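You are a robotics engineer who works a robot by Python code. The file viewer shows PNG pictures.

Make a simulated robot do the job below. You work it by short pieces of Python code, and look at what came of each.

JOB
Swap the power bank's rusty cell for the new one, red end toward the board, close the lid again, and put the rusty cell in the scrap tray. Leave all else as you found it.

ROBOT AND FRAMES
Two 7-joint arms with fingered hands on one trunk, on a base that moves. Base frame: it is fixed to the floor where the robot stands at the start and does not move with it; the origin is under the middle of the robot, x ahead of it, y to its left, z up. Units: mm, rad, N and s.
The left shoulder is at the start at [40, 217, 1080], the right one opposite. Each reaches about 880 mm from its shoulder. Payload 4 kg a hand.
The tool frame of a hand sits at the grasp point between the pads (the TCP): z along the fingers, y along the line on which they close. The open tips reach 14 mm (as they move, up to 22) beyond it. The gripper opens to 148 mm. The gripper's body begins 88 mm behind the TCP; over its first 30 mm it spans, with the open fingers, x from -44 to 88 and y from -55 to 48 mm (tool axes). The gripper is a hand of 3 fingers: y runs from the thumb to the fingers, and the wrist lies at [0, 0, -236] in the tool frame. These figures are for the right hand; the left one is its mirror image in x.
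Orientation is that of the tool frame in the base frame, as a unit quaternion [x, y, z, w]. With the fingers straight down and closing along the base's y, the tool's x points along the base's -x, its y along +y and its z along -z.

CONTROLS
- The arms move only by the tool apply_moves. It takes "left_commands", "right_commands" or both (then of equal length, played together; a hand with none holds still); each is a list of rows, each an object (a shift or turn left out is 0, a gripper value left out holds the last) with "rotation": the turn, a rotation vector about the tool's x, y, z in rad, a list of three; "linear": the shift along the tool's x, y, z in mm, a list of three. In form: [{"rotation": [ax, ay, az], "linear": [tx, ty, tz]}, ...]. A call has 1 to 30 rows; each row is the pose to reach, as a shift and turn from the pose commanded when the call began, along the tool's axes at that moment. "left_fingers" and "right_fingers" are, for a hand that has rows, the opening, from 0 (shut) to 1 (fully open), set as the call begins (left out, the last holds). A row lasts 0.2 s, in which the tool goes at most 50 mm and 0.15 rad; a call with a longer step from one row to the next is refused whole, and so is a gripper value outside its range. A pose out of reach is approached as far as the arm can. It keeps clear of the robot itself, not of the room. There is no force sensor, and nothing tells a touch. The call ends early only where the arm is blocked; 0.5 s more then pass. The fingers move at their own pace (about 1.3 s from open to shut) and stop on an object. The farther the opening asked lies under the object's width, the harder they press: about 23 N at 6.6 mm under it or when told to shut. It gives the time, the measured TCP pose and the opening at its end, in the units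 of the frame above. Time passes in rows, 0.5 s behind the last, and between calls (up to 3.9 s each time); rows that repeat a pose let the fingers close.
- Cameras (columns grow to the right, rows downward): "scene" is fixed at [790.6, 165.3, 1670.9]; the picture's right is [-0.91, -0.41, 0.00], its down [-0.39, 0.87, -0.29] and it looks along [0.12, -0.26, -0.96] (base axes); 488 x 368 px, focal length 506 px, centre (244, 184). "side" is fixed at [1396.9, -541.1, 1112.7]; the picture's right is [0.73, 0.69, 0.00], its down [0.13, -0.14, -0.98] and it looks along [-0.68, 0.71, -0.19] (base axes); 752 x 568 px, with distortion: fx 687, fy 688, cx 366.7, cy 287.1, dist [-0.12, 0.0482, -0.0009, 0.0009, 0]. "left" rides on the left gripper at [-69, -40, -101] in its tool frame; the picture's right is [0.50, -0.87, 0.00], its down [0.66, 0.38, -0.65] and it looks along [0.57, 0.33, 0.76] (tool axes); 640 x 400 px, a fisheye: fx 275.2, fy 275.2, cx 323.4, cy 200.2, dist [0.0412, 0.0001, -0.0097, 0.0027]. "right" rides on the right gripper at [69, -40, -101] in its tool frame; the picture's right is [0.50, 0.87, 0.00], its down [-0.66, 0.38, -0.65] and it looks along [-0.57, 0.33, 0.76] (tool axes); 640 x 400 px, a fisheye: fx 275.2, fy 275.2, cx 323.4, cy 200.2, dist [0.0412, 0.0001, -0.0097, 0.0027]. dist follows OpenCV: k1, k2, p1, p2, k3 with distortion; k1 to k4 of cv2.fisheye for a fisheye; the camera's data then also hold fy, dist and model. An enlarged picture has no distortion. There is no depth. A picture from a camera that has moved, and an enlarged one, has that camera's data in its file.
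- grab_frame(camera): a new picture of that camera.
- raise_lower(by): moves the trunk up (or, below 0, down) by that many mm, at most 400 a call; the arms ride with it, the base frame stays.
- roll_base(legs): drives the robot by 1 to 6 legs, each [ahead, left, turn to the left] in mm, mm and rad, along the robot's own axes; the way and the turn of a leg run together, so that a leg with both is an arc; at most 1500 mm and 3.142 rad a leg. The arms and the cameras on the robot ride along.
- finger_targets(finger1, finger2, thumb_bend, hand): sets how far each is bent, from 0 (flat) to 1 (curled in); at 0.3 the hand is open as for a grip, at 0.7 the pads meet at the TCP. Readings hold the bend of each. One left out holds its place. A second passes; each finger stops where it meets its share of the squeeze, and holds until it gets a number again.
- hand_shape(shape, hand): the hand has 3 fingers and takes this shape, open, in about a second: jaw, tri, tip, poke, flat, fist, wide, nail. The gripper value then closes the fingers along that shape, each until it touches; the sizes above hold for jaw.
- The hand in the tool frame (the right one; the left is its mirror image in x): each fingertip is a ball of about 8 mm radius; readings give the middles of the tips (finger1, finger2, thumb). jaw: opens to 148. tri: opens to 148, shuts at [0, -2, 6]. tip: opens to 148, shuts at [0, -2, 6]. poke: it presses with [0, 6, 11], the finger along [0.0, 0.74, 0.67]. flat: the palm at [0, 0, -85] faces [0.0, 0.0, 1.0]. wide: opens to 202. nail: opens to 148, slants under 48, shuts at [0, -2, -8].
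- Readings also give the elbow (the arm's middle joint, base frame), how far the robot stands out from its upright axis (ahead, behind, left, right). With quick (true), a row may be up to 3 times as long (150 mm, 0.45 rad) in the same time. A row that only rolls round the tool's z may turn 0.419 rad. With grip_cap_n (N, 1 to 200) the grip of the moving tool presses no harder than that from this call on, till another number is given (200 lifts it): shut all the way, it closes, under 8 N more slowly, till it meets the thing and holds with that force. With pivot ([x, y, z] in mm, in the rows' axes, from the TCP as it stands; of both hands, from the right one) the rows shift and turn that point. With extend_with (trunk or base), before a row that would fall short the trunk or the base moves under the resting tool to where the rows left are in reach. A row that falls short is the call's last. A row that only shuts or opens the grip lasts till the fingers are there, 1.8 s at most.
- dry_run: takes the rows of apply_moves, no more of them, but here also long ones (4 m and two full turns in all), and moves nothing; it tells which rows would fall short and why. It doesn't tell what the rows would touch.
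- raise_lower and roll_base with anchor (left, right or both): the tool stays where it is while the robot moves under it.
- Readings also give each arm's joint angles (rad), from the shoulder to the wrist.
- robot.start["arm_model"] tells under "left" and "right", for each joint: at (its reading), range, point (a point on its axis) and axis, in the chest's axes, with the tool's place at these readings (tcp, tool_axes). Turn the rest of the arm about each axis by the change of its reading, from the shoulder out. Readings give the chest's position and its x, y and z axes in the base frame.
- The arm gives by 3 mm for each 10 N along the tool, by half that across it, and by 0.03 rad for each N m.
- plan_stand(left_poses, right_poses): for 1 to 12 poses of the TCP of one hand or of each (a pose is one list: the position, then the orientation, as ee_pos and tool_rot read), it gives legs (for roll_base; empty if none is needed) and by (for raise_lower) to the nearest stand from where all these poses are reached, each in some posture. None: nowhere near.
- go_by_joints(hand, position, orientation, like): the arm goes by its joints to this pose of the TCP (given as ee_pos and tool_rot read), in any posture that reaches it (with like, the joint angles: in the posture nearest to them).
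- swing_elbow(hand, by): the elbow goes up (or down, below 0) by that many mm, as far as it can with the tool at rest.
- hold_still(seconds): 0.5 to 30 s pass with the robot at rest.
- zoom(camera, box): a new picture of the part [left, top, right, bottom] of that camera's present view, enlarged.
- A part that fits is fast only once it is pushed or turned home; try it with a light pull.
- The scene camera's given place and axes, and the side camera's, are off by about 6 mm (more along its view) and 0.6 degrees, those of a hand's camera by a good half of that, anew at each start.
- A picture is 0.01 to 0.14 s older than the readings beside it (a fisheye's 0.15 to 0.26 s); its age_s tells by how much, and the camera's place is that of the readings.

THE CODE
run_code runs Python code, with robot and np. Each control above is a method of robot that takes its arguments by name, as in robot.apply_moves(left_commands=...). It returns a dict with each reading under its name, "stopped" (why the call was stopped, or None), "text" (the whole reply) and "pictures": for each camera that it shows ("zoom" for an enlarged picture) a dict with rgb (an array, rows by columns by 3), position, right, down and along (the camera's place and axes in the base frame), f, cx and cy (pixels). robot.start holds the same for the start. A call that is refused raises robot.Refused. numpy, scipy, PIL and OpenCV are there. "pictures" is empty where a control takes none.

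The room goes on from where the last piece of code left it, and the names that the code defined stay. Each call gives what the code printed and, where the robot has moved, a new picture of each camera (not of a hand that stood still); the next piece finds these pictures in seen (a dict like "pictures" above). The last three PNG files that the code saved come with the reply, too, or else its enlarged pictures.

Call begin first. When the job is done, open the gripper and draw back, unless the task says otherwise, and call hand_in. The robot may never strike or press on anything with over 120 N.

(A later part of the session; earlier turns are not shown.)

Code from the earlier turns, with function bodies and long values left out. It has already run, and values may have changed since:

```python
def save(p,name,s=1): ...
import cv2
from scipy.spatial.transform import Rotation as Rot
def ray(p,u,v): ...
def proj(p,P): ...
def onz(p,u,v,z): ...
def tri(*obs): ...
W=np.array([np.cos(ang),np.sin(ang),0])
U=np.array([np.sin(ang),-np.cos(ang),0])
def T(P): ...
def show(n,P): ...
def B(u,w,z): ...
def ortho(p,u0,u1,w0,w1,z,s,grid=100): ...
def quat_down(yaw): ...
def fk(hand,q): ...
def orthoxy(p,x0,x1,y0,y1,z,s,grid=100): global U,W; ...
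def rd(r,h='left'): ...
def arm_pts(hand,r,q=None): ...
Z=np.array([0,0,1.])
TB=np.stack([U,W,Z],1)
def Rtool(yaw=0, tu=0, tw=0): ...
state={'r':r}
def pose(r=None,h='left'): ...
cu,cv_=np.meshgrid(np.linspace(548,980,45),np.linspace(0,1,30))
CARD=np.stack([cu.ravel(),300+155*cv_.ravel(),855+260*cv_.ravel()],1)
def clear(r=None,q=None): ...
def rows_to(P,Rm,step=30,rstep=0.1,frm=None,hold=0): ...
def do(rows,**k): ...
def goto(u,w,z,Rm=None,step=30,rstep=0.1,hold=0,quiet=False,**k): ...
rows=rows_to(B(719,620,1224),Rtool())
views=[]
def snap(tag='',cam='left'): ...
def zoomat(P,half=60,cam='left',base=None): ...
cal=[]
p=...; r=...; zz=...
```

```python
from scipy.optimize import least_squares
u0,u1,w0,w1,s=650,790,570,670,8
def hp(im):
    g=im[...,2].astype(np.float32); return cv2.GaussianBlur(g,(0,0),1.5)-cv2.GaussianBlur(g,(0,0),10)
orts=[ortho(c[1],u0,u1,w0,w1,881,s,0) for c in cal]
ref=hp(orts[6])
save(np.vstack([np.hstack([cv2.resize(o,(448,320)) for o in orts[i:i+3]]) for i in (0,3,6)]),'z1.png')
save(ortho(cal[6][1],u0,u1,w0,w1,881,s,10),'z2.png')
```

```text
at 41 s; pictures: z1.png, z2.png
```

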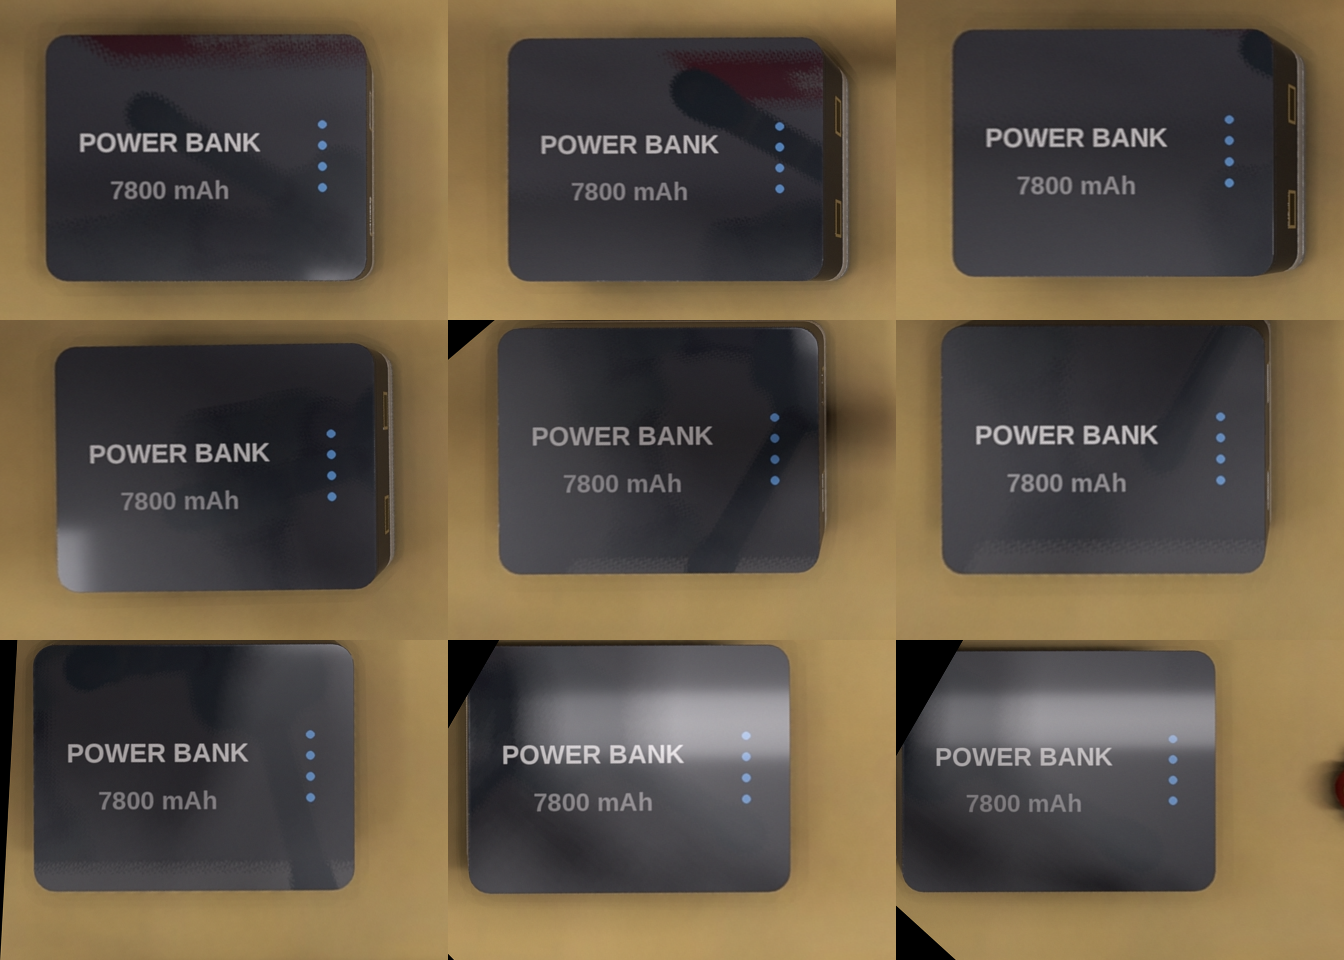

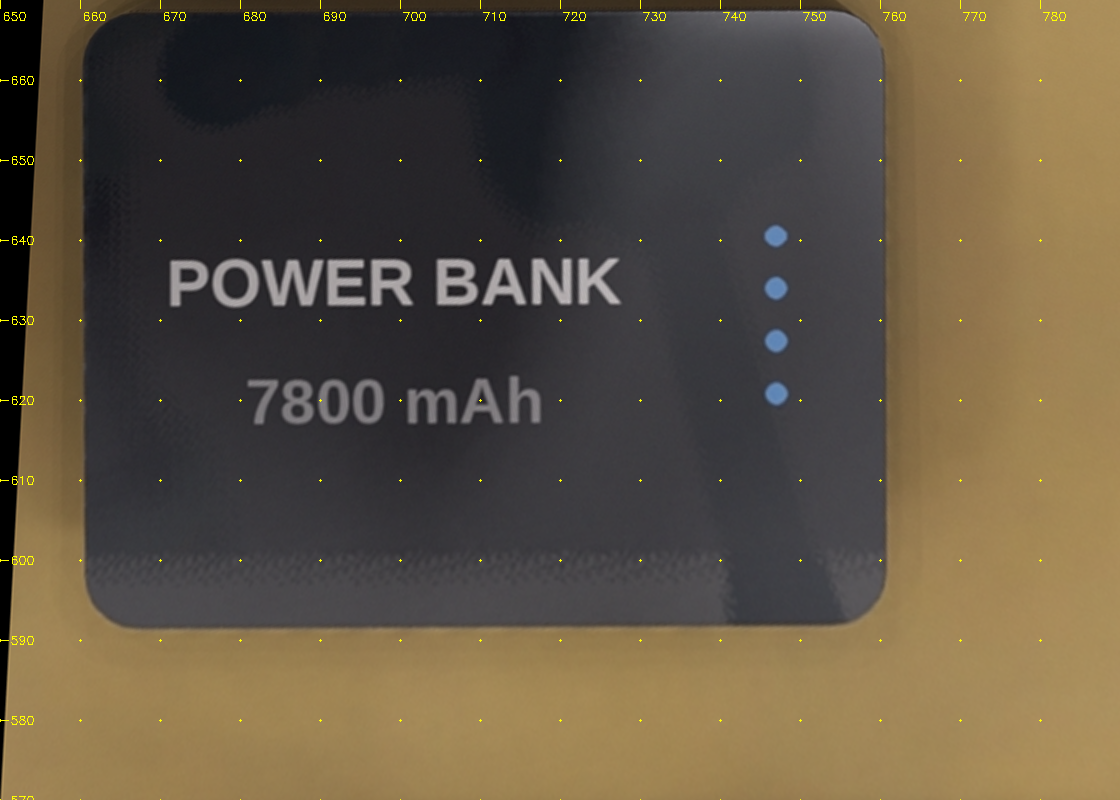

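```python
feats={'led':(776,314,30,100),'P':(210,283,50,32),'K':(580,283,50,32),'7':(290,402,50,32),'h':(500,402,50,32)}
obs=[]
for i,o in enumerate(orts):
    g=hp(o)
    for k,(x,y,a,b) in feats.items():
        t=ref[y-b:y+b+1,x-a:x+a+1]
        m=cv2.matchTemplate(g,t,cv2.TM_CCOEFF_NORMED)
        _,mx,_,(X,Y)=cv2.minMaxLoc(m)
        P=B(u0+(X+a)/s,w1-(Y+b)/s,881)
        if mx>0.6: obs.append((i,k,proj(cal[i][1],P)[0],mx))
print(len(obs))
keys=list(feats)
def corr(p,x,dp=None):
    # x: rot(3), trans(3) of the camera in tool frame
    P,Rm=p['pose']; q=dict(p)
    dR=Rm@Rot.from_rotvec(x[:3]).as_matrix()@Rm.T
    for k in ('right','down','along'): q[k]=dR@np.array(p[k])
    q['position']=np.array(p['position'])+Rm@x[3:6]
    if dp is not None:
        d2=Rot.from_rotvec(dp[:3]).as_matrix()
        for k in ('right','down','along'): q[k]=d2@q[k]
        q['position']=P+d2@(q['position']-P)+dp[3:]
    return q
def res(x,full=False):
    out=[]
    cams=[corr(c[1],x[:6],x[17+6*i:23+6*i]) for i,c in enumerate(cal)]
    for i,k,px,mx in obs:
        j=keys.index(k); P=B(x[7+2*j],x[8+2*j],x[6])
        out+=list((proj(cams[i],P)[0]-px)/0.5)
    if full: return np.array(out)
    out+=list(x[:3]/0.007)+list(x[3:6]/4)
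    d=x[17:].reshape(-1,6); out+=list((d[:,:3]/0.002).ravel())+list((d[:,3:]/0.5).ravel())
    return np.array(out)
x0=np.zeros(17+6*len(cal)); x0[6]=881
for j,k in enumerate(keys): x0[7+2*j]=u0+feats[k][0]/s; x0[8+2*j]=w1-feats[k][1]/s
sol=least_squares(res,x0,x_scale='jac'); x=sol.x
print('cam',np.round(x[:3],4).tolist(),x[3:6],'z',x[6],x[7:17],'rms',res(x,True).std())
cov=np.linalg.inv(sol.jac.T@sol.jac); print('sd',np.round(np.sqrt(np.diag(cov))[:9],4).tolist())
print(x[17:].reshape(-1,6)*[1000,1000,1000,1,1,1])
CAM=x[:6].copy(); ZL=x[6]
def cc(p): return corr(p,CAM)
cams=[corr(c[1],x[:6],x[17+6*i:23+6*i]) for i,c in enumerate(cal)]
save(ortho(cams[0],650,790,570,680,ZL,8,10),'z1.png')
save(ortho(cams[6],650,790,570,680,ZL,8,10),'z2.png')
```

```text
50
cam [-0.0101, 0.0088, -0.0016] [  79.83   37.73 -234.77] z 1290.5060398059015 [741.89 621.14 740.62 621.2  741.45 621.2  740.8  620.93 741.27 620.94] rms 12.749023820901087
sd [0.0041, 0.0039, 0.007, 0.2824, 0.2814, 3.3233, 3.3282, 0.2806, 0.2817]
[[ 41.22  47.53   8.11   9.02  -7.79 -19.67]
 [ -7.95  -2.07   2.92  -1.54   2.26  28.9 ]
 [-19.92 -75.3    0.1  -14.31   3.76  -1.01]
 [ -3.54  27.39  -1.06   5.15   0.52   9.  ]
 [-27.98   8.73   2.57   1.43   5.46   8.51]
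 [ 21.52 -32.27   2.16  -4.66  -2.61 -29.68]
 [-26.49  -0.13   5.36  -0.26   5.11   8.1 ]
 [ 16.54  12.58   1.18   1.41  -2.33 -20.92]
 [ 37.82  41.92  -0.94   9.55  -8.4   18.95]
 [-23.68 -34.1  -20.05  -5.78   4.01  -2.18]]
at 41 s; pictures: z1.png, z2.png
```

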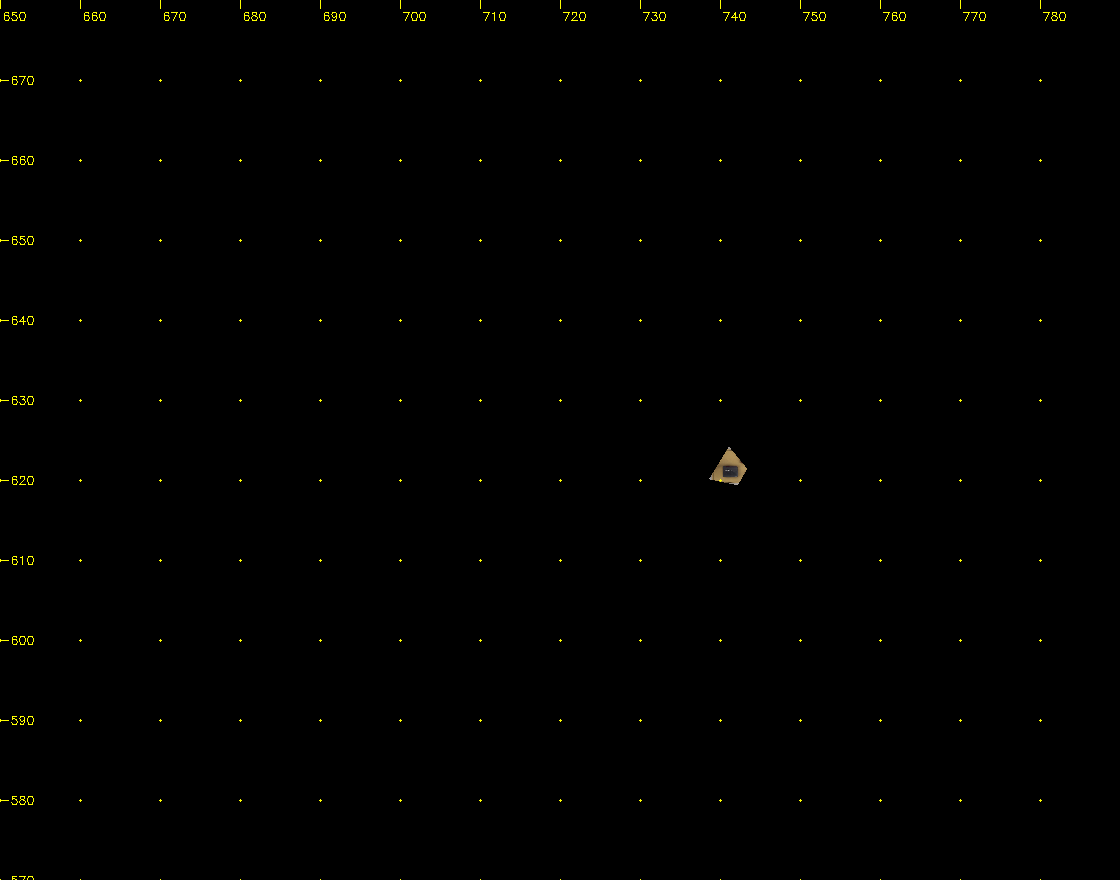

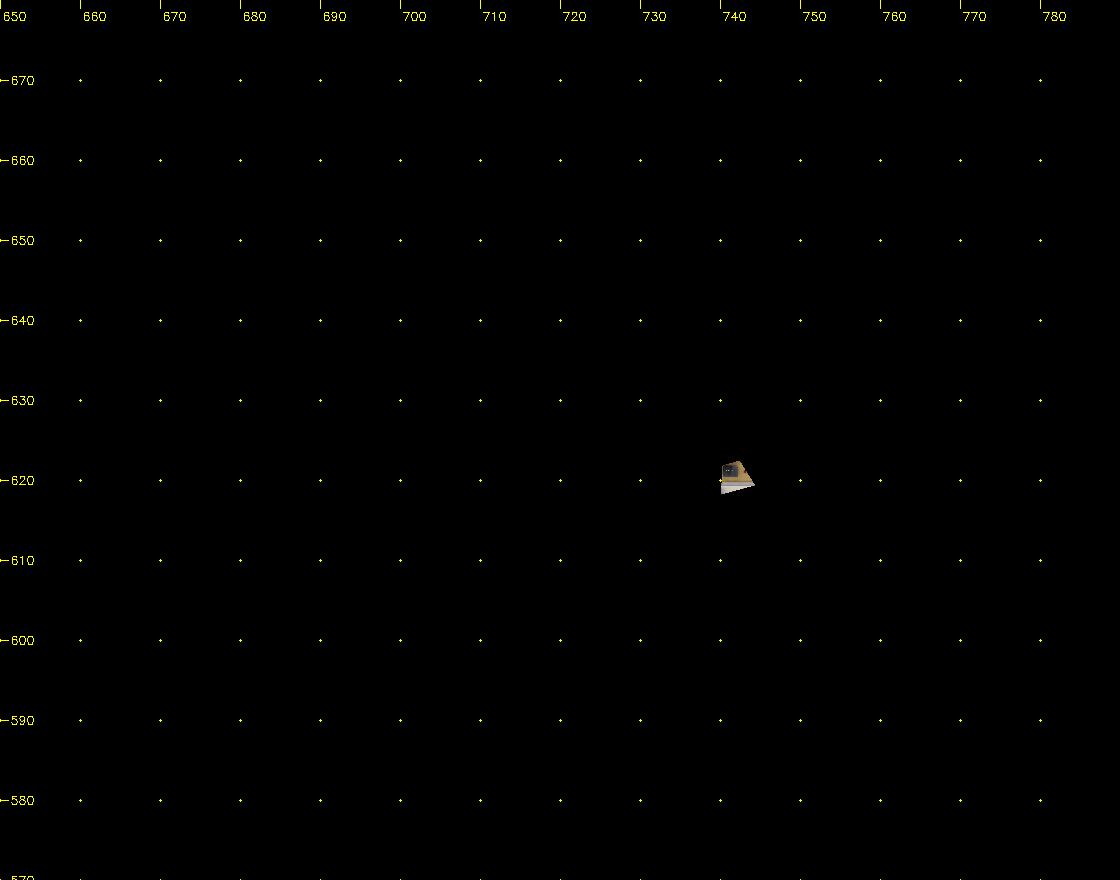

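```python
good=[]
for i in range(len(cal)):
    d=[]
    for (ii,k,px,mx) in obs:
        if ii==i:
            P=T(onz(cal[i][1],px[0],px[1],881)); d.append((k,P[:2]-[u0+feats[k][0]/s,w1-feats[k][1]/s],px,mx))
    med=np.median([e[1] for e in d],0)
    print(i,[(e[0],np.round(e[1],1).tolist()) for e in d])
    good+=[(i,e[0],e[2],e[3]) for e in d if np.linalg.norm(e[1]-med)<2.5]
obs=good
sol=least_squares(res,x0,x_scale='jac',loss='soft_l1',f_scale=2); x=sol.x
print('cam',np.round(x[:3],4).tolist(),x[3:6],'z',x[6],x[7:17],'rms',res(x,True).std())
cov=np.linalg.inv(sol.jac.T@sol.jac); print('sd',np.round(np.sqrt(np.diag(cov))[:9],4).tolist())
print(x[17:].reshape(-1,6)*[1000,1000,1000,1,1,1])
CAM=x[:6].copy(); ZL=x[6]
cams=[corr(c[1],x[:6],x[17+6*i:23+6*i]) for i,c in enumerate(cal)]
save(ortho(cams[0],650,790,570,680,ZL,8,10),'z1.png')
save(ortho(cams[6],650,790,570,680,ZL,8,10),'z2.png')
```

```text
0 [('led', [3.7, -9.4]), ('P', [3.7, -9.2]), ('K', [3.7, -9.4]), ('7', [3.7, -9.2]), ('h', [3.7, -9.2])]
1 [('led', [6.6, -9.9]), ('P', [7.9, -9.9]), ('K', [7.0, -9.9]), ('7', [7.6, -9.6]), ('h', [7.1, -9.8])]
2 [('led', [7.2, -7.9]), ('P', [7.2, -7.6]), ('K', [7.2, -7.9]), ('7', [7.0, -7.7]), ('h', [7.0, -7.9])]
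3 [('led', [6.6, -6.0]), ('P', [6.9, -6.5]), ('K', [6.6, -6.3]), ('7', [7.0, -6.4]), ('h', [6.9, -6.3])]
4 [('led', [5.1, -1.0]), ('P', [5.3, -1.0]), ('K', [5.1, -1.0]), ('7', [5.3, -1.0]), ('h', [5.1, -1.0])]
5 [('led', [4.4, -0.7]), ('P', [3.9, -0.6]), ('K', [4.3, -0.7]), ('7', [3.9, -0.7]), ('h', [4.1, -0.7])]
6 [('led', [-0.0, 0.0]), ('P', [-0.0, 0.0]), ('K', [-0.0, 0.0]), ('7', [-0.0, 0.0]), ('h', [-0.0, 0.0])]
7 [('led', [-3.8, -0.5]), ('P', [-4.0, -0.5]), ('K', [-3.9, -0.5]), ('7', [-4.0, -0.5]), ('h', [-3.9, -0.5])]
8 [('led', [-10.5, -1.3]), ('P', [-8.8, -1.1]), ('K', [-9.9, -1.3]), ('7', [-9.1, -0.9]), ('h', [-9.6, -0.9])]
9 [('led', [-80.4, 25.4]), ('P', [-1.6, 31.1]), ('K', [-48.5, 29.9]), ('7', [-11.8, 44.9]), ('h', [-37.4, 45.9])]
cam [0.0022, 0.0009, -0.0024] [-0.34  2.42  0.63] z 868.2642930246872 [747.66 625.57 672.32 629.59 721.53 629.64 682.95 613.75 710.91 613.79] rms 0.32482085194920207
sd [0.0032, 0.0027, 0.0057, 0.8243, 0.836, 3.9975, 4.289, 0.2407, 0.2628]
[[ 0.59  1.04  0.53 -0.63  0.3   0.42]
 [ 0.03  0.34  0.4  -0.07 -0.29 -0.01]
 [-0.9  -0.48  1.24 -0.09 -0.45 -0.33]
 [ 0.4  -0.5  -3.88  0.27  0.67 -0.08]
 [-0.35 -0.08 -0.   -0.23 -0.06 -0.24]
 [ 0.86 -0.39  0.27  0.27  0.4  -0.11]
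 [-0.03 -0.72 -0.04  0.43  0.16 -0.7 ]
 [-0.12  1.5  -0.31 -1.37 -0.04  0.05]
 [-1.12 -1.45  1.07  1.38 -0.75  1.85]
 [ 0.    0.    0.    0.    0.    0.  ]]
at 41 s; pictures: z1.png, z2.png
```

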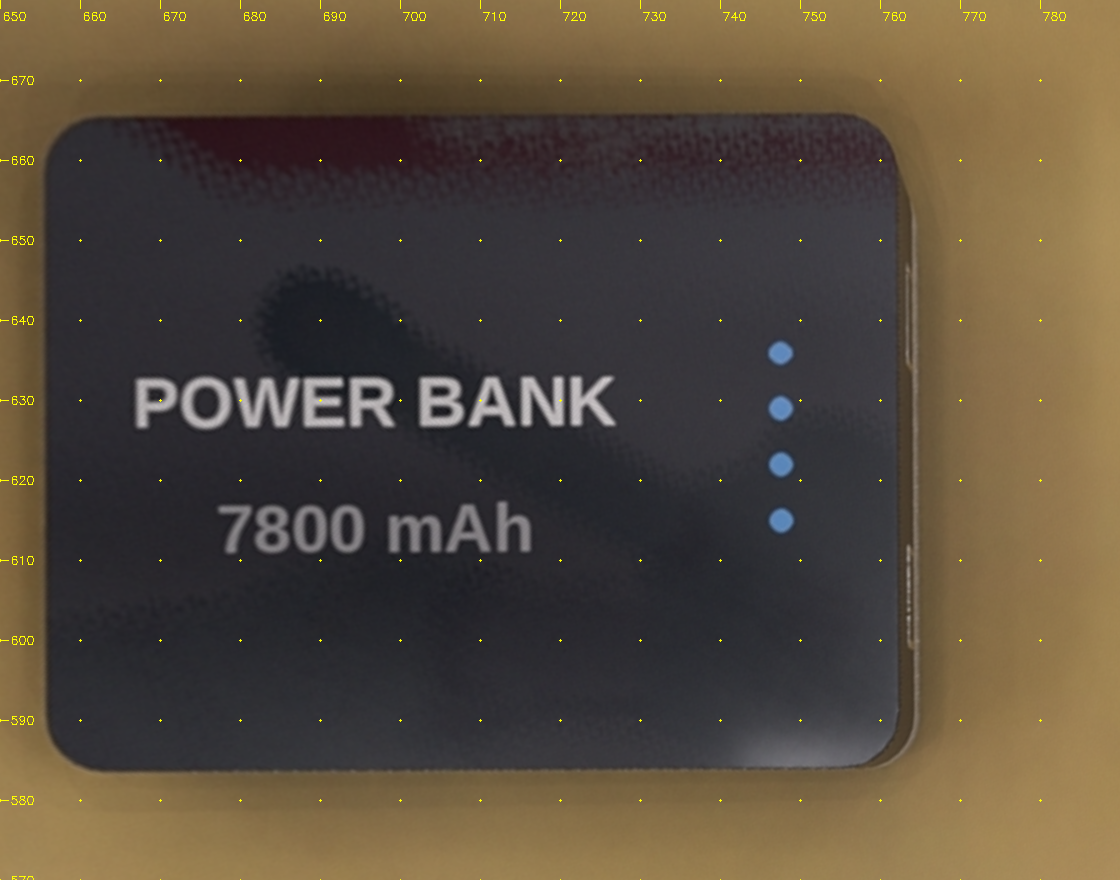

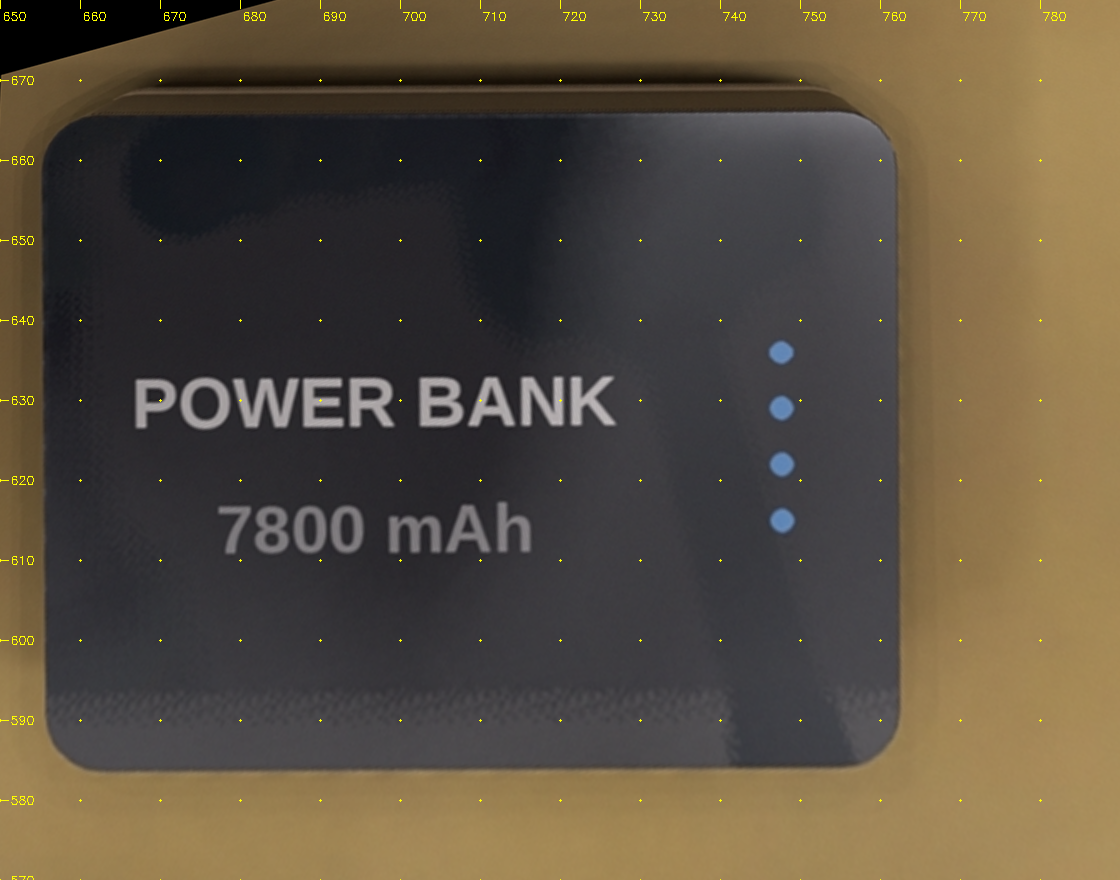

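```python
for (u,w,z,yaw,tu,tw) in [(690,625,960,180,0,0),(670,630,950,180,0,-0.35),(700,650,960,180,-0.35,0),(720,625,970,180,0,0.35),(730,640,960,90,-0.35,0),(760,625,960,0,0,0.35),(720,620,970,0,0,-0.35),(720,620,970,0,0.15,0)]:
    rows=rows_to(B(u,w,z),Rtool(np.radians(yaw),tu,tw),hold=2)
    t=robot.dry_run(left_commands=rows)['text']
    if not t.startswith('every'): print('skip',u,w,z,yaw,t); continue
    r=do(rows)
    print(r['stopped'],T(r['left_ee_pos']),r['left_joint angles'],clear())
    p=snap('cal'); zz=zoomat(B(715,625,868),75,base=p); cal.append((p,zz))
n=len(cal)
save(np.vstack([np.hstack([cv2.resize(c[1]['rgb'],(480,300)) for c in cal[i:i+3]]) for i in (n-6,n-3)]),'z1.png')
save(cal[11][1],'z2.png',1.5)
```

```text
None [690.77 623.03 959.3 ] [1.805, 2.018, -2.119, 1.918, -2.236, 1.532, 1.087] [195, 186, 168]
None [669.42 629.09 950.6 ] [1.904, 2.334, -2.121, 1.953, -2.138, 1.23, 0.913] [204, 165, 174]
None [699.91 649.06 959.1 ] [1.826, 1.88, -2.178, 1.433, -1.747, 1.611, 0.583] [188, 227, 236]
None [719.28 626.54 971.2 ] [1.644, 1.663, -2.063, 1.698, -2.194, 1.822, 1.051] [197, 186, 170]
None [730.91 640.14 959.3 ] [1.669, 1.78, -2.11, 1.424, -1.611, 1.508, -0.922] [191, 236, 229]
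None [760.35 624.95 957.8 ] [1.511, 1.541, -1.972, 1.583, -2.103, 1.758, -2.072] [194, 181, 169]
None [719.9  618.99 970.8 ] [1.792, 2.173, -2.072, 1.998, -2.101, 1.164, -2.011] [201, 176, 163]
None [720.76 620.13 971.5 ] [1.635, 1.913, -2.018, 2.03, -2.367, 1.497, -1.792] [201, 156, 141]
at 59 s; pictures: scene, left, side, z1.png, z2.png
```

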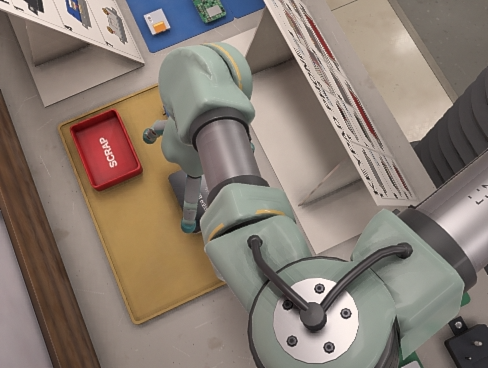

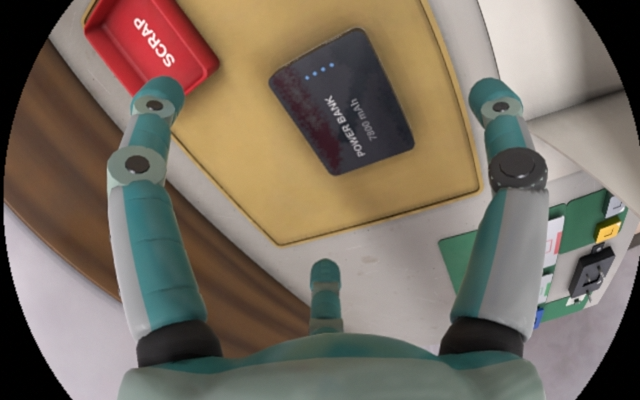

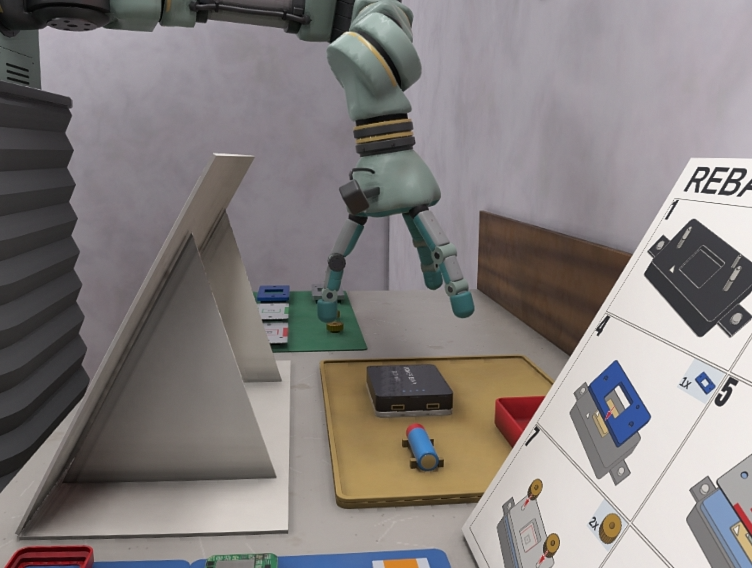

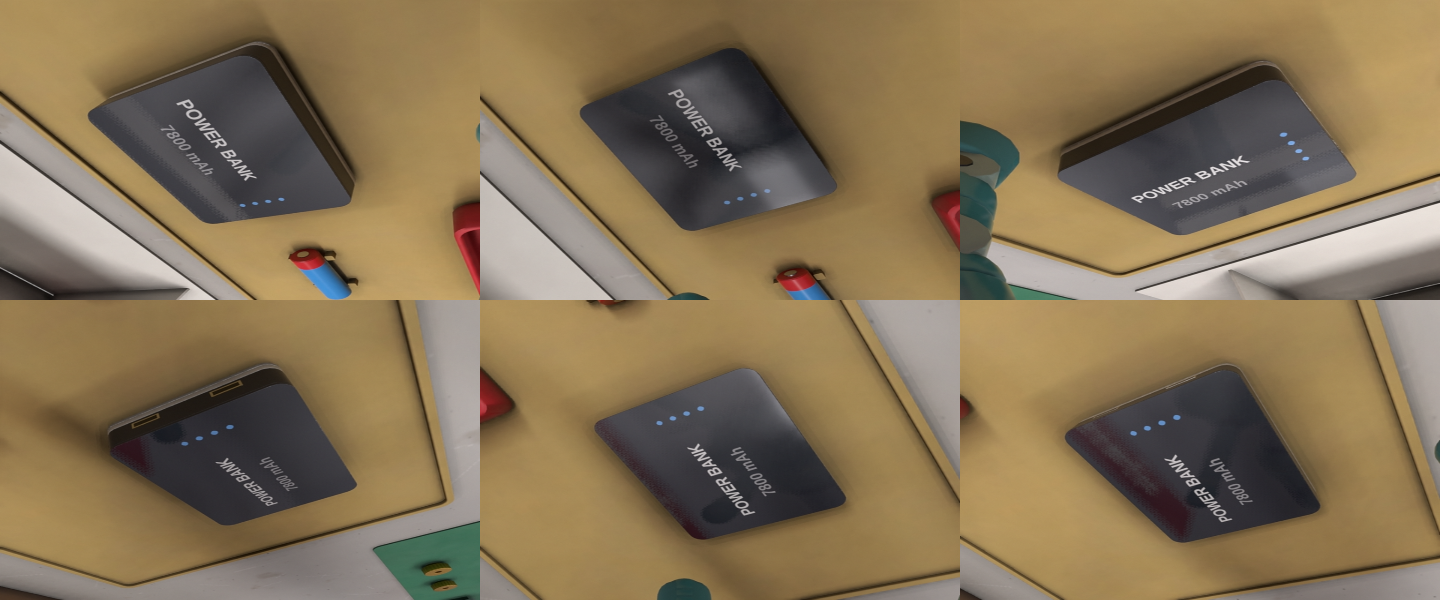

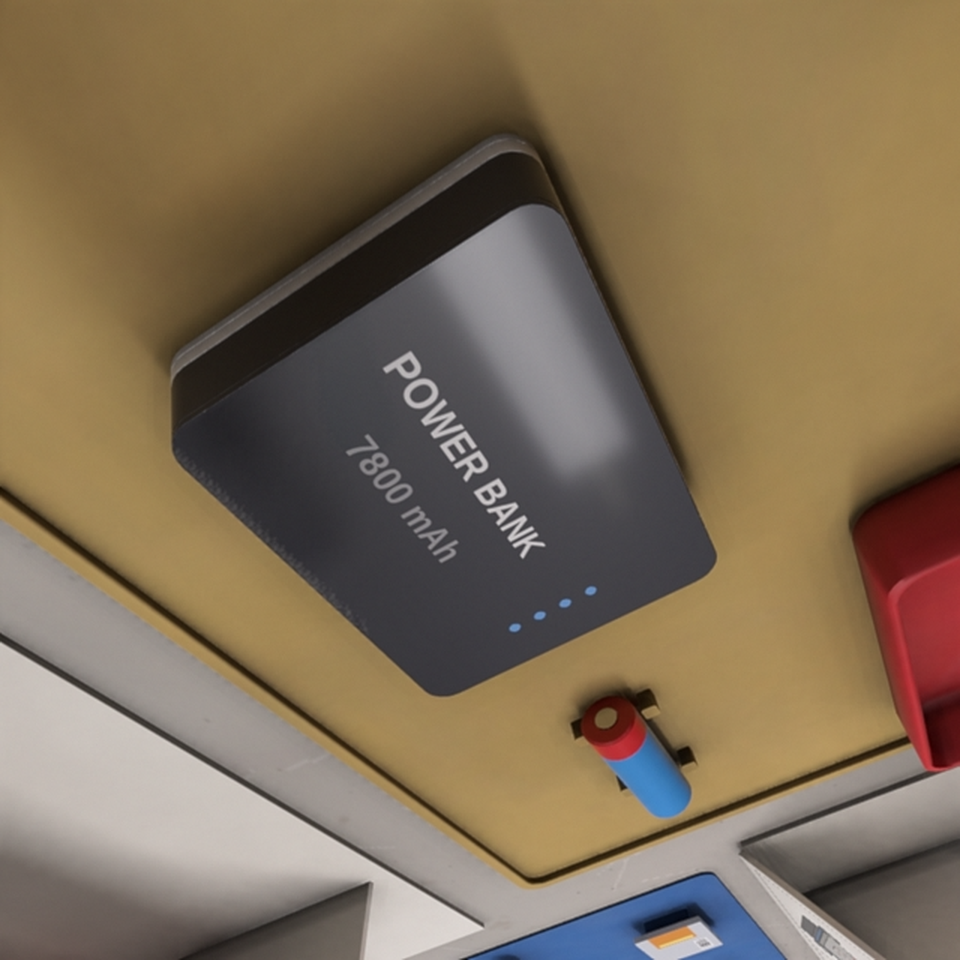

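```python
u0,u1,w0,w1,s=650,790,570,680,8
zg=868.5
orts=[ortho(cc(c[1]),u0,u1,w0,w1,zg,s,0) for c in cal]
ref=hp(orts[0])
feats={'led':(781,436,30,110),'P':(180,403,52,34),'K':(572,403,52,34),'7':(262,529,52,34),'h':(487,529,52,34)}
obs=[]
for i,o in enumerate(orts):
    g=hp(o); line=[]
    for k,(x_,y_,a,b) in feats.items():
        t=ref[y_-b:y_+b+1,x_-a:x_+a+1]; M=50
        m=cv2.matchTemplate(g[y_-b-M:y_+b+1+M,x_-a-M:x_+a+1+M],t,cv2.TM_CCOEFF_NORMED)
        _,mx,_,(X,Y)=cv2.minMaxLoc(m)
        P=B(u0+(x_+X-M)/s,w1-(y_+Y-M)/s,zg)
        line.append((round((X-M)/s,1),round(-(Y-M)/s,1),round(mx,1)))
        if mx>0.7: obs.append((i,k,proj(cc(cal[i][1]),P)[0],mx))
    print(i,line)
x0=np.zeros(17+6*len(cal)); x0[6]=zg; x0[:6]=CAM
for j,k in enumerate(keys): x0[7+2*j]=u0+feats[k][0]/s; x0[8+2*j]=w1-feats[k][1]/s
sol=least_squares(res,x0,x_scale='jac',loss='soft_l1',f_scale=2); x=sol.x
print('cam',np.round(x[:3],4).tolist(),x[3:6],'z',x[6],x[7:17],'rms',res(x,True).std())
cov=np.linalg.inv(sol.jac.T@sol.jac); print('sd',np.round(np.sqrt(np.diag(cov))[:9],4).tolist())
print(x[17:].reshape(-1,6)*[1000,1000,1000,1,1,1])
```

```text
0 [(0.0, 0.0, 1.0), (0.0, 0.0, 1.0), (0.0, 0.0, 1.0), (0.0, 0.0, 1.0), (0.0, 0.0, 1.0)]
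1 [(-0.9, 0.1, 1.0), (-1.0, 0.1, 1.0), (-1.0, 0.1, 1.0), (-1.1, 0.0, 1.0), (-1.0, 0.0, 1.0)]
2 [(-1.2, 0.5, 1.0), (-1.8, 0.5, 1.0), (-1.5, 0.5, 1.0), (-1.8, 0.4, 1.0), (-1.6, 0.4, 1.0)]
3 [(-0.6, -0.5, 1.0), (-1.0, -1.2, 1.0), (-0.9, -0.8, 1.0), (-0.9, -1.2, 1.0), (-0.8, -1.0, 1.0)]
4 [(-0.8, 0.2, 1.0), (-1.2, 0.1, 1.0), (-0.9, 0.2, 1.0), (-1.1, 0.0, 1.0), (-1.0, 0.1, 1.0)]
5 [(-0.8, -0.6, 1.0), (-1.1, -0.6, 1.0), (-0.9, -0.6, 1.0), (-1.0, -0.6, 1.0), (-0.9, -0.6, 1.0)]
6 [(-1.0, -0.6, 1.0), (-1.8, -0.8, 1.0), (-1.2, -0.6, 1.0), (-1.5, -0.9, 1.0), (-1.4, -0.9, 1.0)]
7 [(0.1, 1.1, 1.0), (-0.1, 0.9, 1.0), (0.0, 1.0, 1.0), (-0.1, 0.9, 1.0), (0.0, 1.0, 1.0)]
8 [(-4.1, -0.1, 1.0), (-3.4, -0.1, 1.0), (-3.9, -0.1, 1.0), (-3.5, 0.0, 1.0), (-3.8, 0.0, 1.0)]
9 [(0.2, 0.4, 1.0), (-0.4, 0.5, 0.7), (0.0, 0.5, 1.0), (-0.4, 0.4, 1.0), (-0.1, 0.4, 1.0)]
10 [(1.4, 1.5, 1.0), (0.6, 1.4, 1.0), (1.1, 1.5, 1.0), (0.8, 1.2, 1.0), (1.0, 1.2, 1.0)]
11 [(4.2, -0.4, 1.0), (2.5, 0.0, 1.0), (3.5, -0.2, 1.0), (2.6, -0.1, 1.0), (3.2, -0.2, 1.0)]
12 [(1.0, -3.4, 1.0), (0.4, -3.4, 1.0), (0.8, -3.4, 1.0), (0.5, -3.5, 1.0), (0.6, -3.5, 1.0)]
13 [(-3.5, 0.0, 1.0), (-3.8, 0.1, 1.0), (-3.6, 0.1, 1.0), (-3.8, 0.1, 1.0), (-3.6, 0.0, 1.0)]
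14 [(0.2, -3.0, 1.0), (-0.2, -3.0, 1.0), (0.0, -3.0, 1.0), (-0.1, -3.1, 1.0), (0.0, -3.1, 1.0)]
15 [(-3.4, -0.2, 1.0), (-4.1, 0.4, 1.0), (-3.6, 0.0, 1.0), (-4.1, 0.1, 1.0), (-3.9, -0.1, 1.0)]
16 [(1.1, 0.1, 1.0), (0.6, 0.2, 1.0), (0.9, 0.2, 1.0), (0.6, 0.1, 1.0), (0.9, 0.1, 1.0)]
17 [(-0.5, 1.4, 1.0), (-1.8, 1.9, 1.0), (-0.9, 1.5, 1.0), (-1.4, 1.6, 1.0), (-1.0, 1.5, 1.0)]
cam [0.0032, -0.0016, -0.0026] [ 0.42  3.02 -5.93] z 876.2113119540567 [746.95 625.65 672.02 629.73 720.87 629.76 682.25 614.02 710.28 614.04] rms 0.3997816311548802
sd [0.0024, 0.0021, 0.0043, 0.6451, 0.6374, 1.1171, 0.7359, 0.1747, 0.1718]
[[ 0.75  1.    0.07 -0.45  0.3   0.53]
 [ 0.77  0.88 -0.02  0.03 -0.08  0.34]
 [-0.3   0.41  0.32 -0.29 -0.35 -0.04]
 [ 0.68 -0.22 -5.11  0.4   0.5   0.11]
 [-0.52 -0.21 -0.51 -0.04 -0.26 -0.04]
 [ 0.2  -0.31  0.18  0.27  0.1  -0.07]
 [-0.35 -1.22 -0.97  0.82  0.04 -0.6 ]
 [-0.43  0.8  -1.21 -0.71 -0.16  0.13]
 [-1.15 -1.6   0.32  2.21 -0.88  2.32]
 [ 0.07  0.35  0.62 -0.53  0.19 -0.39]
 [-0.12  1.34 -0.97 -1.42 -0.24 -0.39]
 [ 1.2   1.4   1.02  0.28 -0.13 -0.42]
 [ 0.71 -0.2  -0.22 -0.06  0.86 -0.18]
 [-0.4  -0.7   0.68  0.59 -0.31  0.27]
 [ 0.62  0.63 -0.39 -0.36  0.5   0.18]
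 [ 0.15 -0.32  2.35 -0.06  0.28  0.18]
 [-0.53 -0.58  0.36  0.37 -0.36 -0.05]
 [-0.87 -0.6   1.7  -0.3   0.04 -0.64]]
at 59 s; pictures: none, as the robot has not moved
```

```python
CAM=x[:6].copy(); ZL=x[6]
cams=[corr(c[1],x[:6],x[17+6*i:23+6*i]) for i,c in enumerate(cal)]
def elev(p,axis,val,a0,a1,z0,z1,s=8,grid=10):
    aa,zz=np.meshgrid(np.arange(a0,a1,1/s),np.arange(z1,z0,-1/s))
    if axis=='u': P=val*U+aa.reshape(-1,1)*W+zz.reshape(-1,1)*Z
    else: P=val*W+aa.reshape(-1,1)*U+zz.reshape(-1,1)*Z
    px=proj(p,P).astype(np.float32)
    im=np.ascontiguousarray(cv2.remap(p['rgb'],px[:,0].reshape(aa.shape),px[:,1].reshape(aa.shape),cv2.INTER_CUBIC))
    for g in np.arange(np.ceil(a0/grid)*grid,a1,grid):
        xx=int(round((g-a0)*s)); cv2.putText(im,str(int(g)),(xx+2,12),0,0.4,(255,255,0),1)
        for h in np.arange(np.ceil(z0/5)*5,z1,5): cv2.circle(im,(xx,int(round((z1-h)*s))),1,(255,255,0),-1)
    for h in np.arange(np.ceil(z0/5)*5,z1,5): cv2.putText(im,str(int(h)),(2,int(round((z1-h)*s))+4),0,0.4,(255,255,0),1)
    return im
save(ortho(cams[0],650,790,570,680,ZL,8,10),'z1.png')
save(np.vstack([elev(cams[11],'u',655.5,560,690,845,885),elev(cams[15],'u',761.3,560,690,845,885),elev(cams[14],'w',665.3,645,775,845,885)]),'z2.png')
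```

```text
at 59 s; pictures: z1.png, z2.png
```

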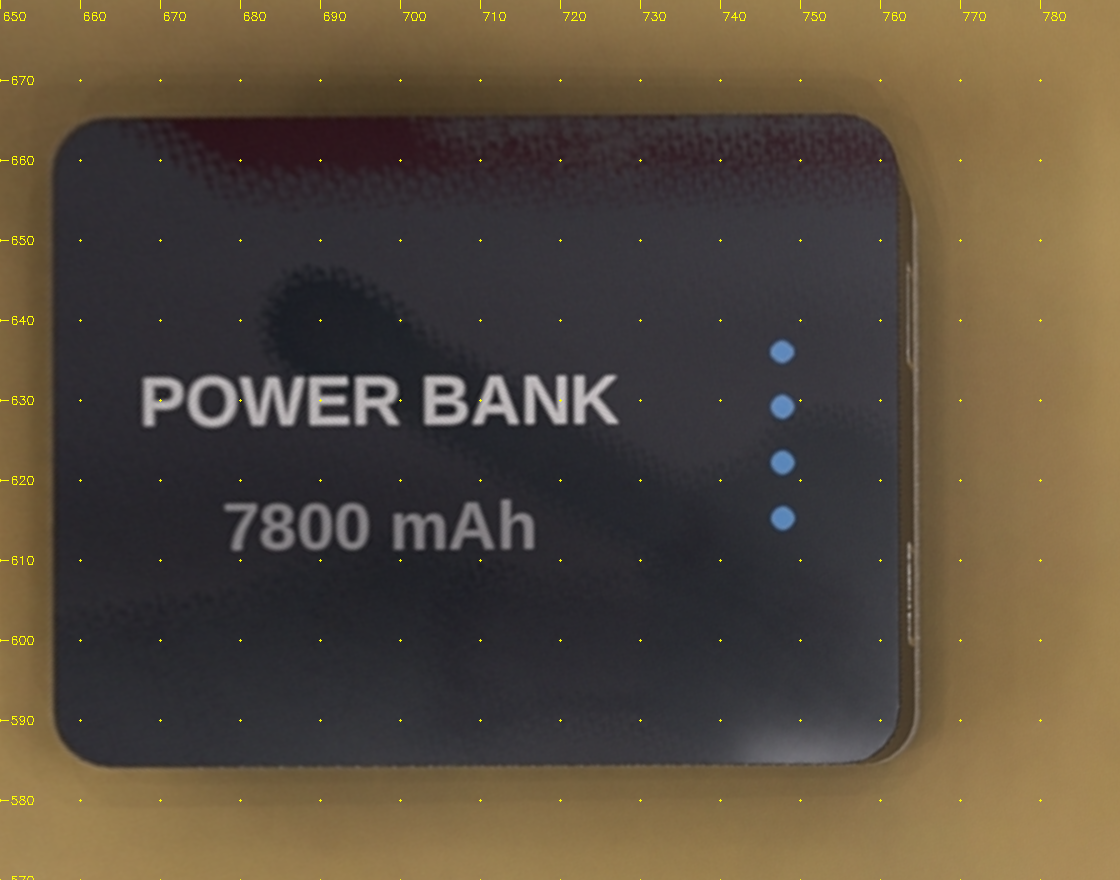

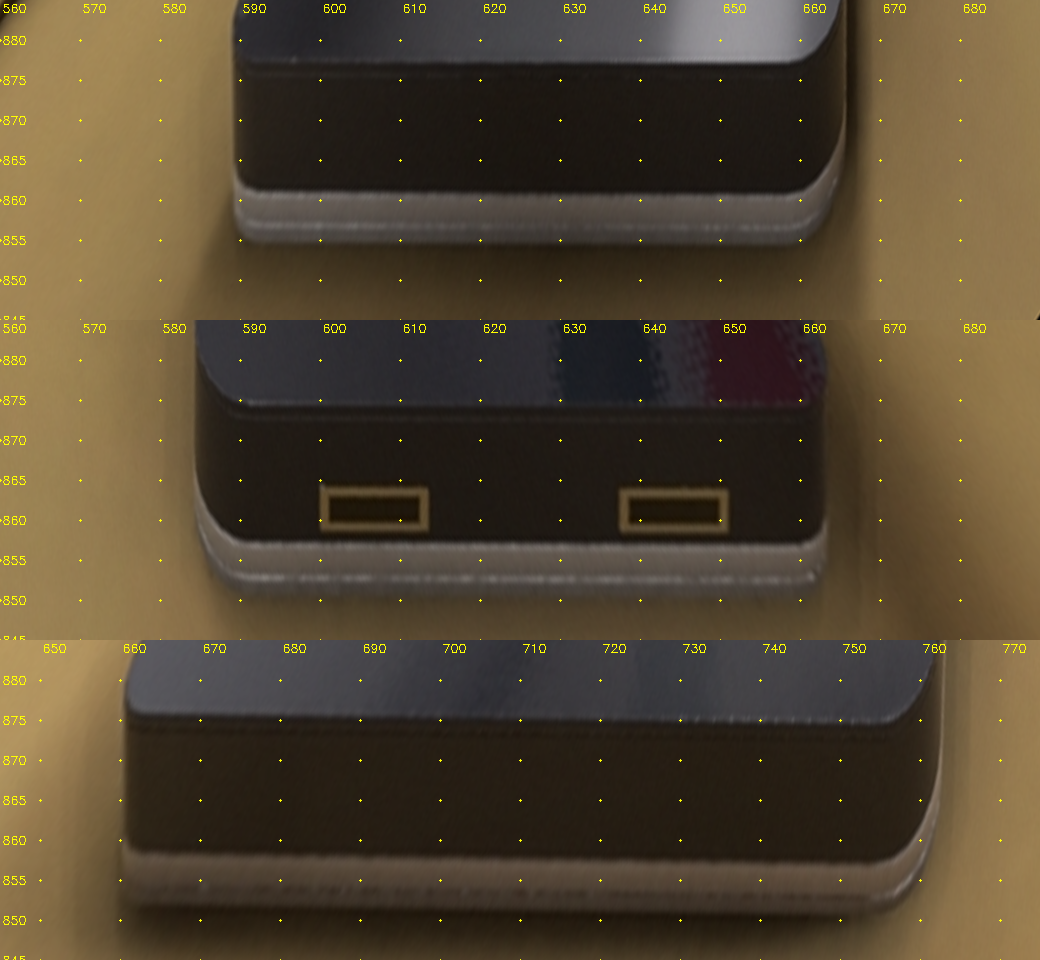

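```python
r=goto(709,625,980,hold=1)
def ft(f1=None,f2=None,th=None):
    k={n:v for n,v in dict(finger1=f1,finger2=f2,thumb_bend=th).items() if v is not None}
    r=robot.finger_targets(hand='left',**k); state['r']=r
    print(r['left_bend'],r['left_fingertips'],r['left_grip_width'],r['stopped']); return r
for b in (0.25,0.3,0.35,0.4,0.45,0.5,0.55,0.6,0.65): ft(b,b,b)
r=robot.hand_shape(shape='nail',hand='left'); state['r']=r; print(r['left_bend'],r['left_fingertips'],r['left_grip_width'])
nul=[dict(linear=[0,0,0],rotation=[0,0,0])]
for g in (0.6,0.4,0.3,0.25,0.2,0.15,0.1):
    r=do(nul*3,left_fingers=g); print(g,r['left_bend'],r['left_fingertips'],r['left_grip_width'])
zz=robot.zoom(camera='side',box=[340,200,470,320])['pictures']['zoom']; save(zz,'z1.png')
```

```text
t 60.5 stopped None | robot [398.1, -315.2, -0.725] uw [507.2   24.18] trunk [-490.0, 15.0]
left tcp uwz [709.2 627.3 979.2] y [-0.0, 1.0, -0.003] z [0.003, -0.003, -1.0] grip 147.7 elbow [ 441.54  593.53 1307.  ] q [1.634, 1.95, -1.96, 1.904, -2.138, 1.501, -2.023]
clear [204, 199, 171]
[0.25, 0.25, 0.24] [[-75.9, 44.8, 2.9], [76.3, 44.5, 2.8], [0.2, -88.0, 2.2]] 137.4 None
[0.3, 0.3, 0.29] [[-70.4, 41.0, 6.3], [71.2, 40.5, 6.4], [-0.2, -81.9, 5.8]] 127.0 None
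[0.35, 0.35, 0.35] [[-63.0, 36.6, 6.4], [62.5, 36.1, 6.3], [0.2, -73.3, 6.7]] 111.5 None
[0.4, 0.4, 0.4] [[-55.3, 32.3, 5.7], [55.6, 31.7, 6.0], [-0.1, -62.8, 6.1]] 95.4 None
[0.45, 0.45, 0.44] [[-47.8, 26.6, 5.4], [47.0, 26.9, 6.6], [0.0, -53.8, 6.1]] 80.1 None
[0.5, 0.5, 0.5] [[-39.1, 23.3, 6.0], [39.9, 22.5, 5.6], [0.2, -45.3, 5.6]] 63.2 None
[0.55, 0.55, 0.55] [[-32.2, 18.3, 6.1], [30.1, 18.0, 5.6], [0.5, -36.2, 6.0]] 47.3 None
[0.6, 0.6, 0.6] [[-22.9, 12.8, 6.4], [23.0, 13.0, 6.5], [-0.1, -27.0, 6.4]] 30.4 None
[0.65, 0.65, 0.65] [[-14.8, 9.7, 6.2], [15.0, 8.7, 6.4], [0.1, -18.4, 5.8]] 15.2 None
[0.31, 0.31, 0.33] [[-68.7, 40.9, 6.8], [69.1, 40.0, 6.3], [0.3, -80.7, 6.1]] 136.4
0.6 [0.46, 0.46, 0.46] [[-45.2, 26.2, 6.3], [44.8, 25.7, 6.0], [0.3, -52.7, 5.4]] 88.8
0.4 [0.57, 0.57, 0.48] [[-30.4, 16.9, -1.8], [30.7, 16.1, -2.1], [0.0, -35.1, -2.6]] 57.4
0.3 [0.63, 0.63, 0.51] [[-25.2, 14.8, -7.8], [25.3, 15.1, -8.3], [-0.3, -30.4, -8.3]] 42.6
0.25 [0.65, 0.65, 0.53] [[-22.3, 13.1, -9.9], [21.7, 13.0, -8.4], [0.1, -25.8, -9.7]] 36.1
0.2 [0.67, 0.67, 0.55] [[-19.8, 12.6, -8.0], [19.5, 10.6, -8.3], [0.2, -23.0, -8.4]] 28.4
0.15 [0.7, 0.7, 0.57] [[-15.1, 8.8, -7.8], [16.1, 9.2, -7.7], [-0.2, -18.8, -8.3]] 20.8
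0.1 [0.72, 0.72, 0.59] [[-13.2, 8.5, -8.3], [12.9, 8.3, -8.2], [0.6, -15.4, -8.0]] 14.2
at 80 s; pictures: scene, left, side, z1.png
```

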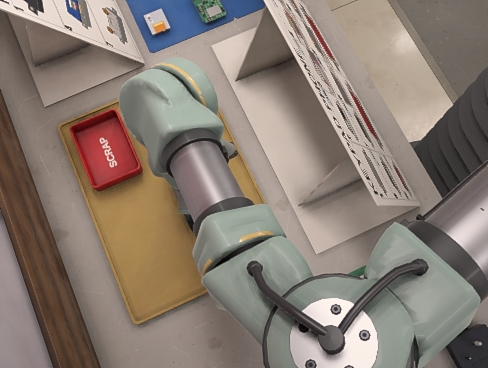

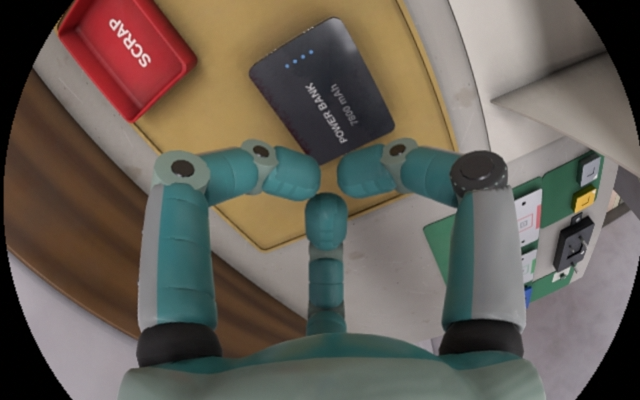

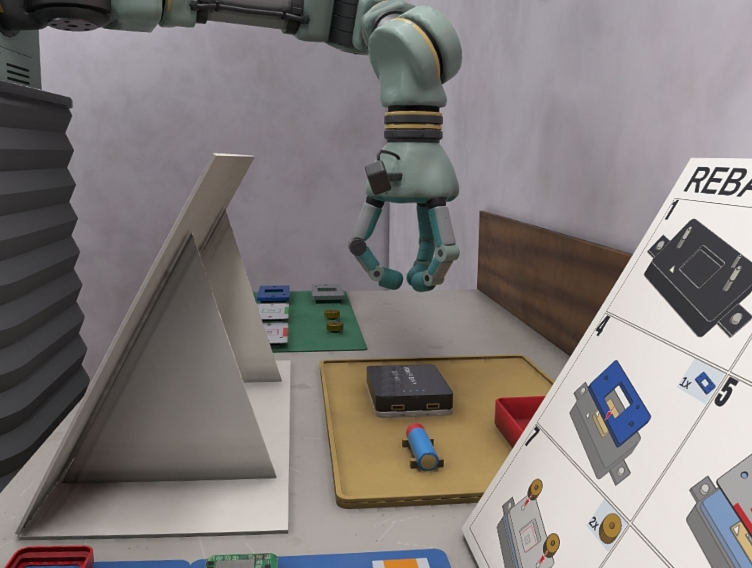

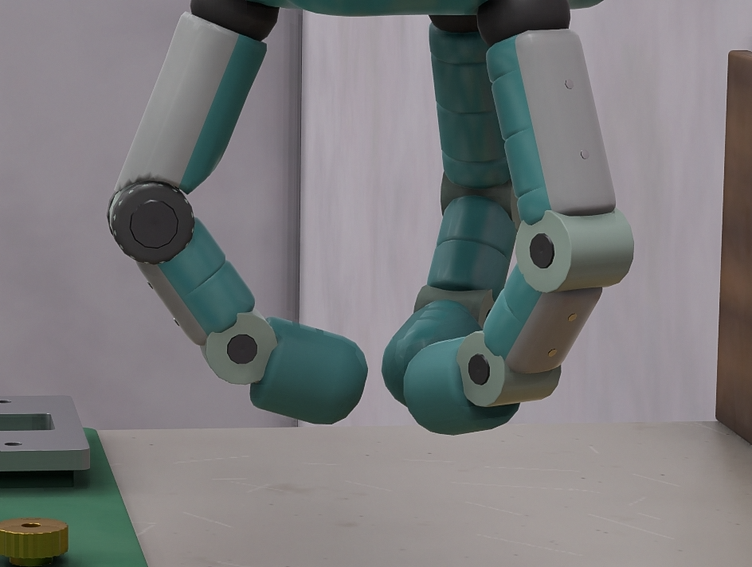

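```python
def err(u,w,z,Rm):
    P,R_=pose(); return T(P)-[u,w,z], TB.T@Rot.from_matrix(R_@Rm.T).as_rotvec()
def fine(u,w,z,Rm=None,tol=0.6,rtol=0.004,n=4,step=15,**k):
    Rm=Rtool() if Rm is None else Rm
    for i in range(n):
        r=do(rows_to(B(u,w,z),Rm,step,hold=1),**k)
        e,a=err(u,w,z,Rm)
        print(' err',e,np.round(a*1000,1),r['stopped'])
        if r['stopped'] or (np.abs(e).max()<tol and np.abs(a).max()<rtol): break
    return r
def tips(r=None):
    r=r or state['r']; P,Rm=pose(r); return (np.array(r['left_fingertips'])@Rm.T+P)@TB
r=robot.hand_shape(shape='jaw',hand='left'); state['r']=r
ft(0.445,0.445,0.28)
YL=np.radians(0.25)
r=fine(709.3,653.5,900,Rtool(YL))
print(tips(),clear())
def sidezoom(box=(345,310,475,430)):
    return dict(robot.zoom(camera='side',box=list(box))['pictures']['zoom'])
zz=sidezoom(); save(zz,'z1.png')
p=snap('hover'); 
save(ortho(cc(p),640,790,560,700,ZL,6,10),'z2.png')
```

```text
[0.41, 0.42, 0.32] [[-54.1, 31.5, 7.6], [51.0, 28.8, 6.7], [0.9, -83.2, 4.8]] 112.2 None
 err [0.56 0.12 0.6 ] [ 3.   3.3 -4.6] None
 err [-0.97 -1.48 -1.  ] [-1.9 -0.7  4.3] None
 err [-1.07  0.16 -0.4 ] [-1.9 -0.7  4.3] None
 err [1.14 1.29 0.7 ] [-0.7  1.9 -4.6] None
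[[759.53 682.57 894.59]
 [661.03 682.59 894.27]
 [710.61 569.28 895.86]] [197, 198, 200]
at 86 s; pictures: scene, left, side, z1.png, z2.png
```

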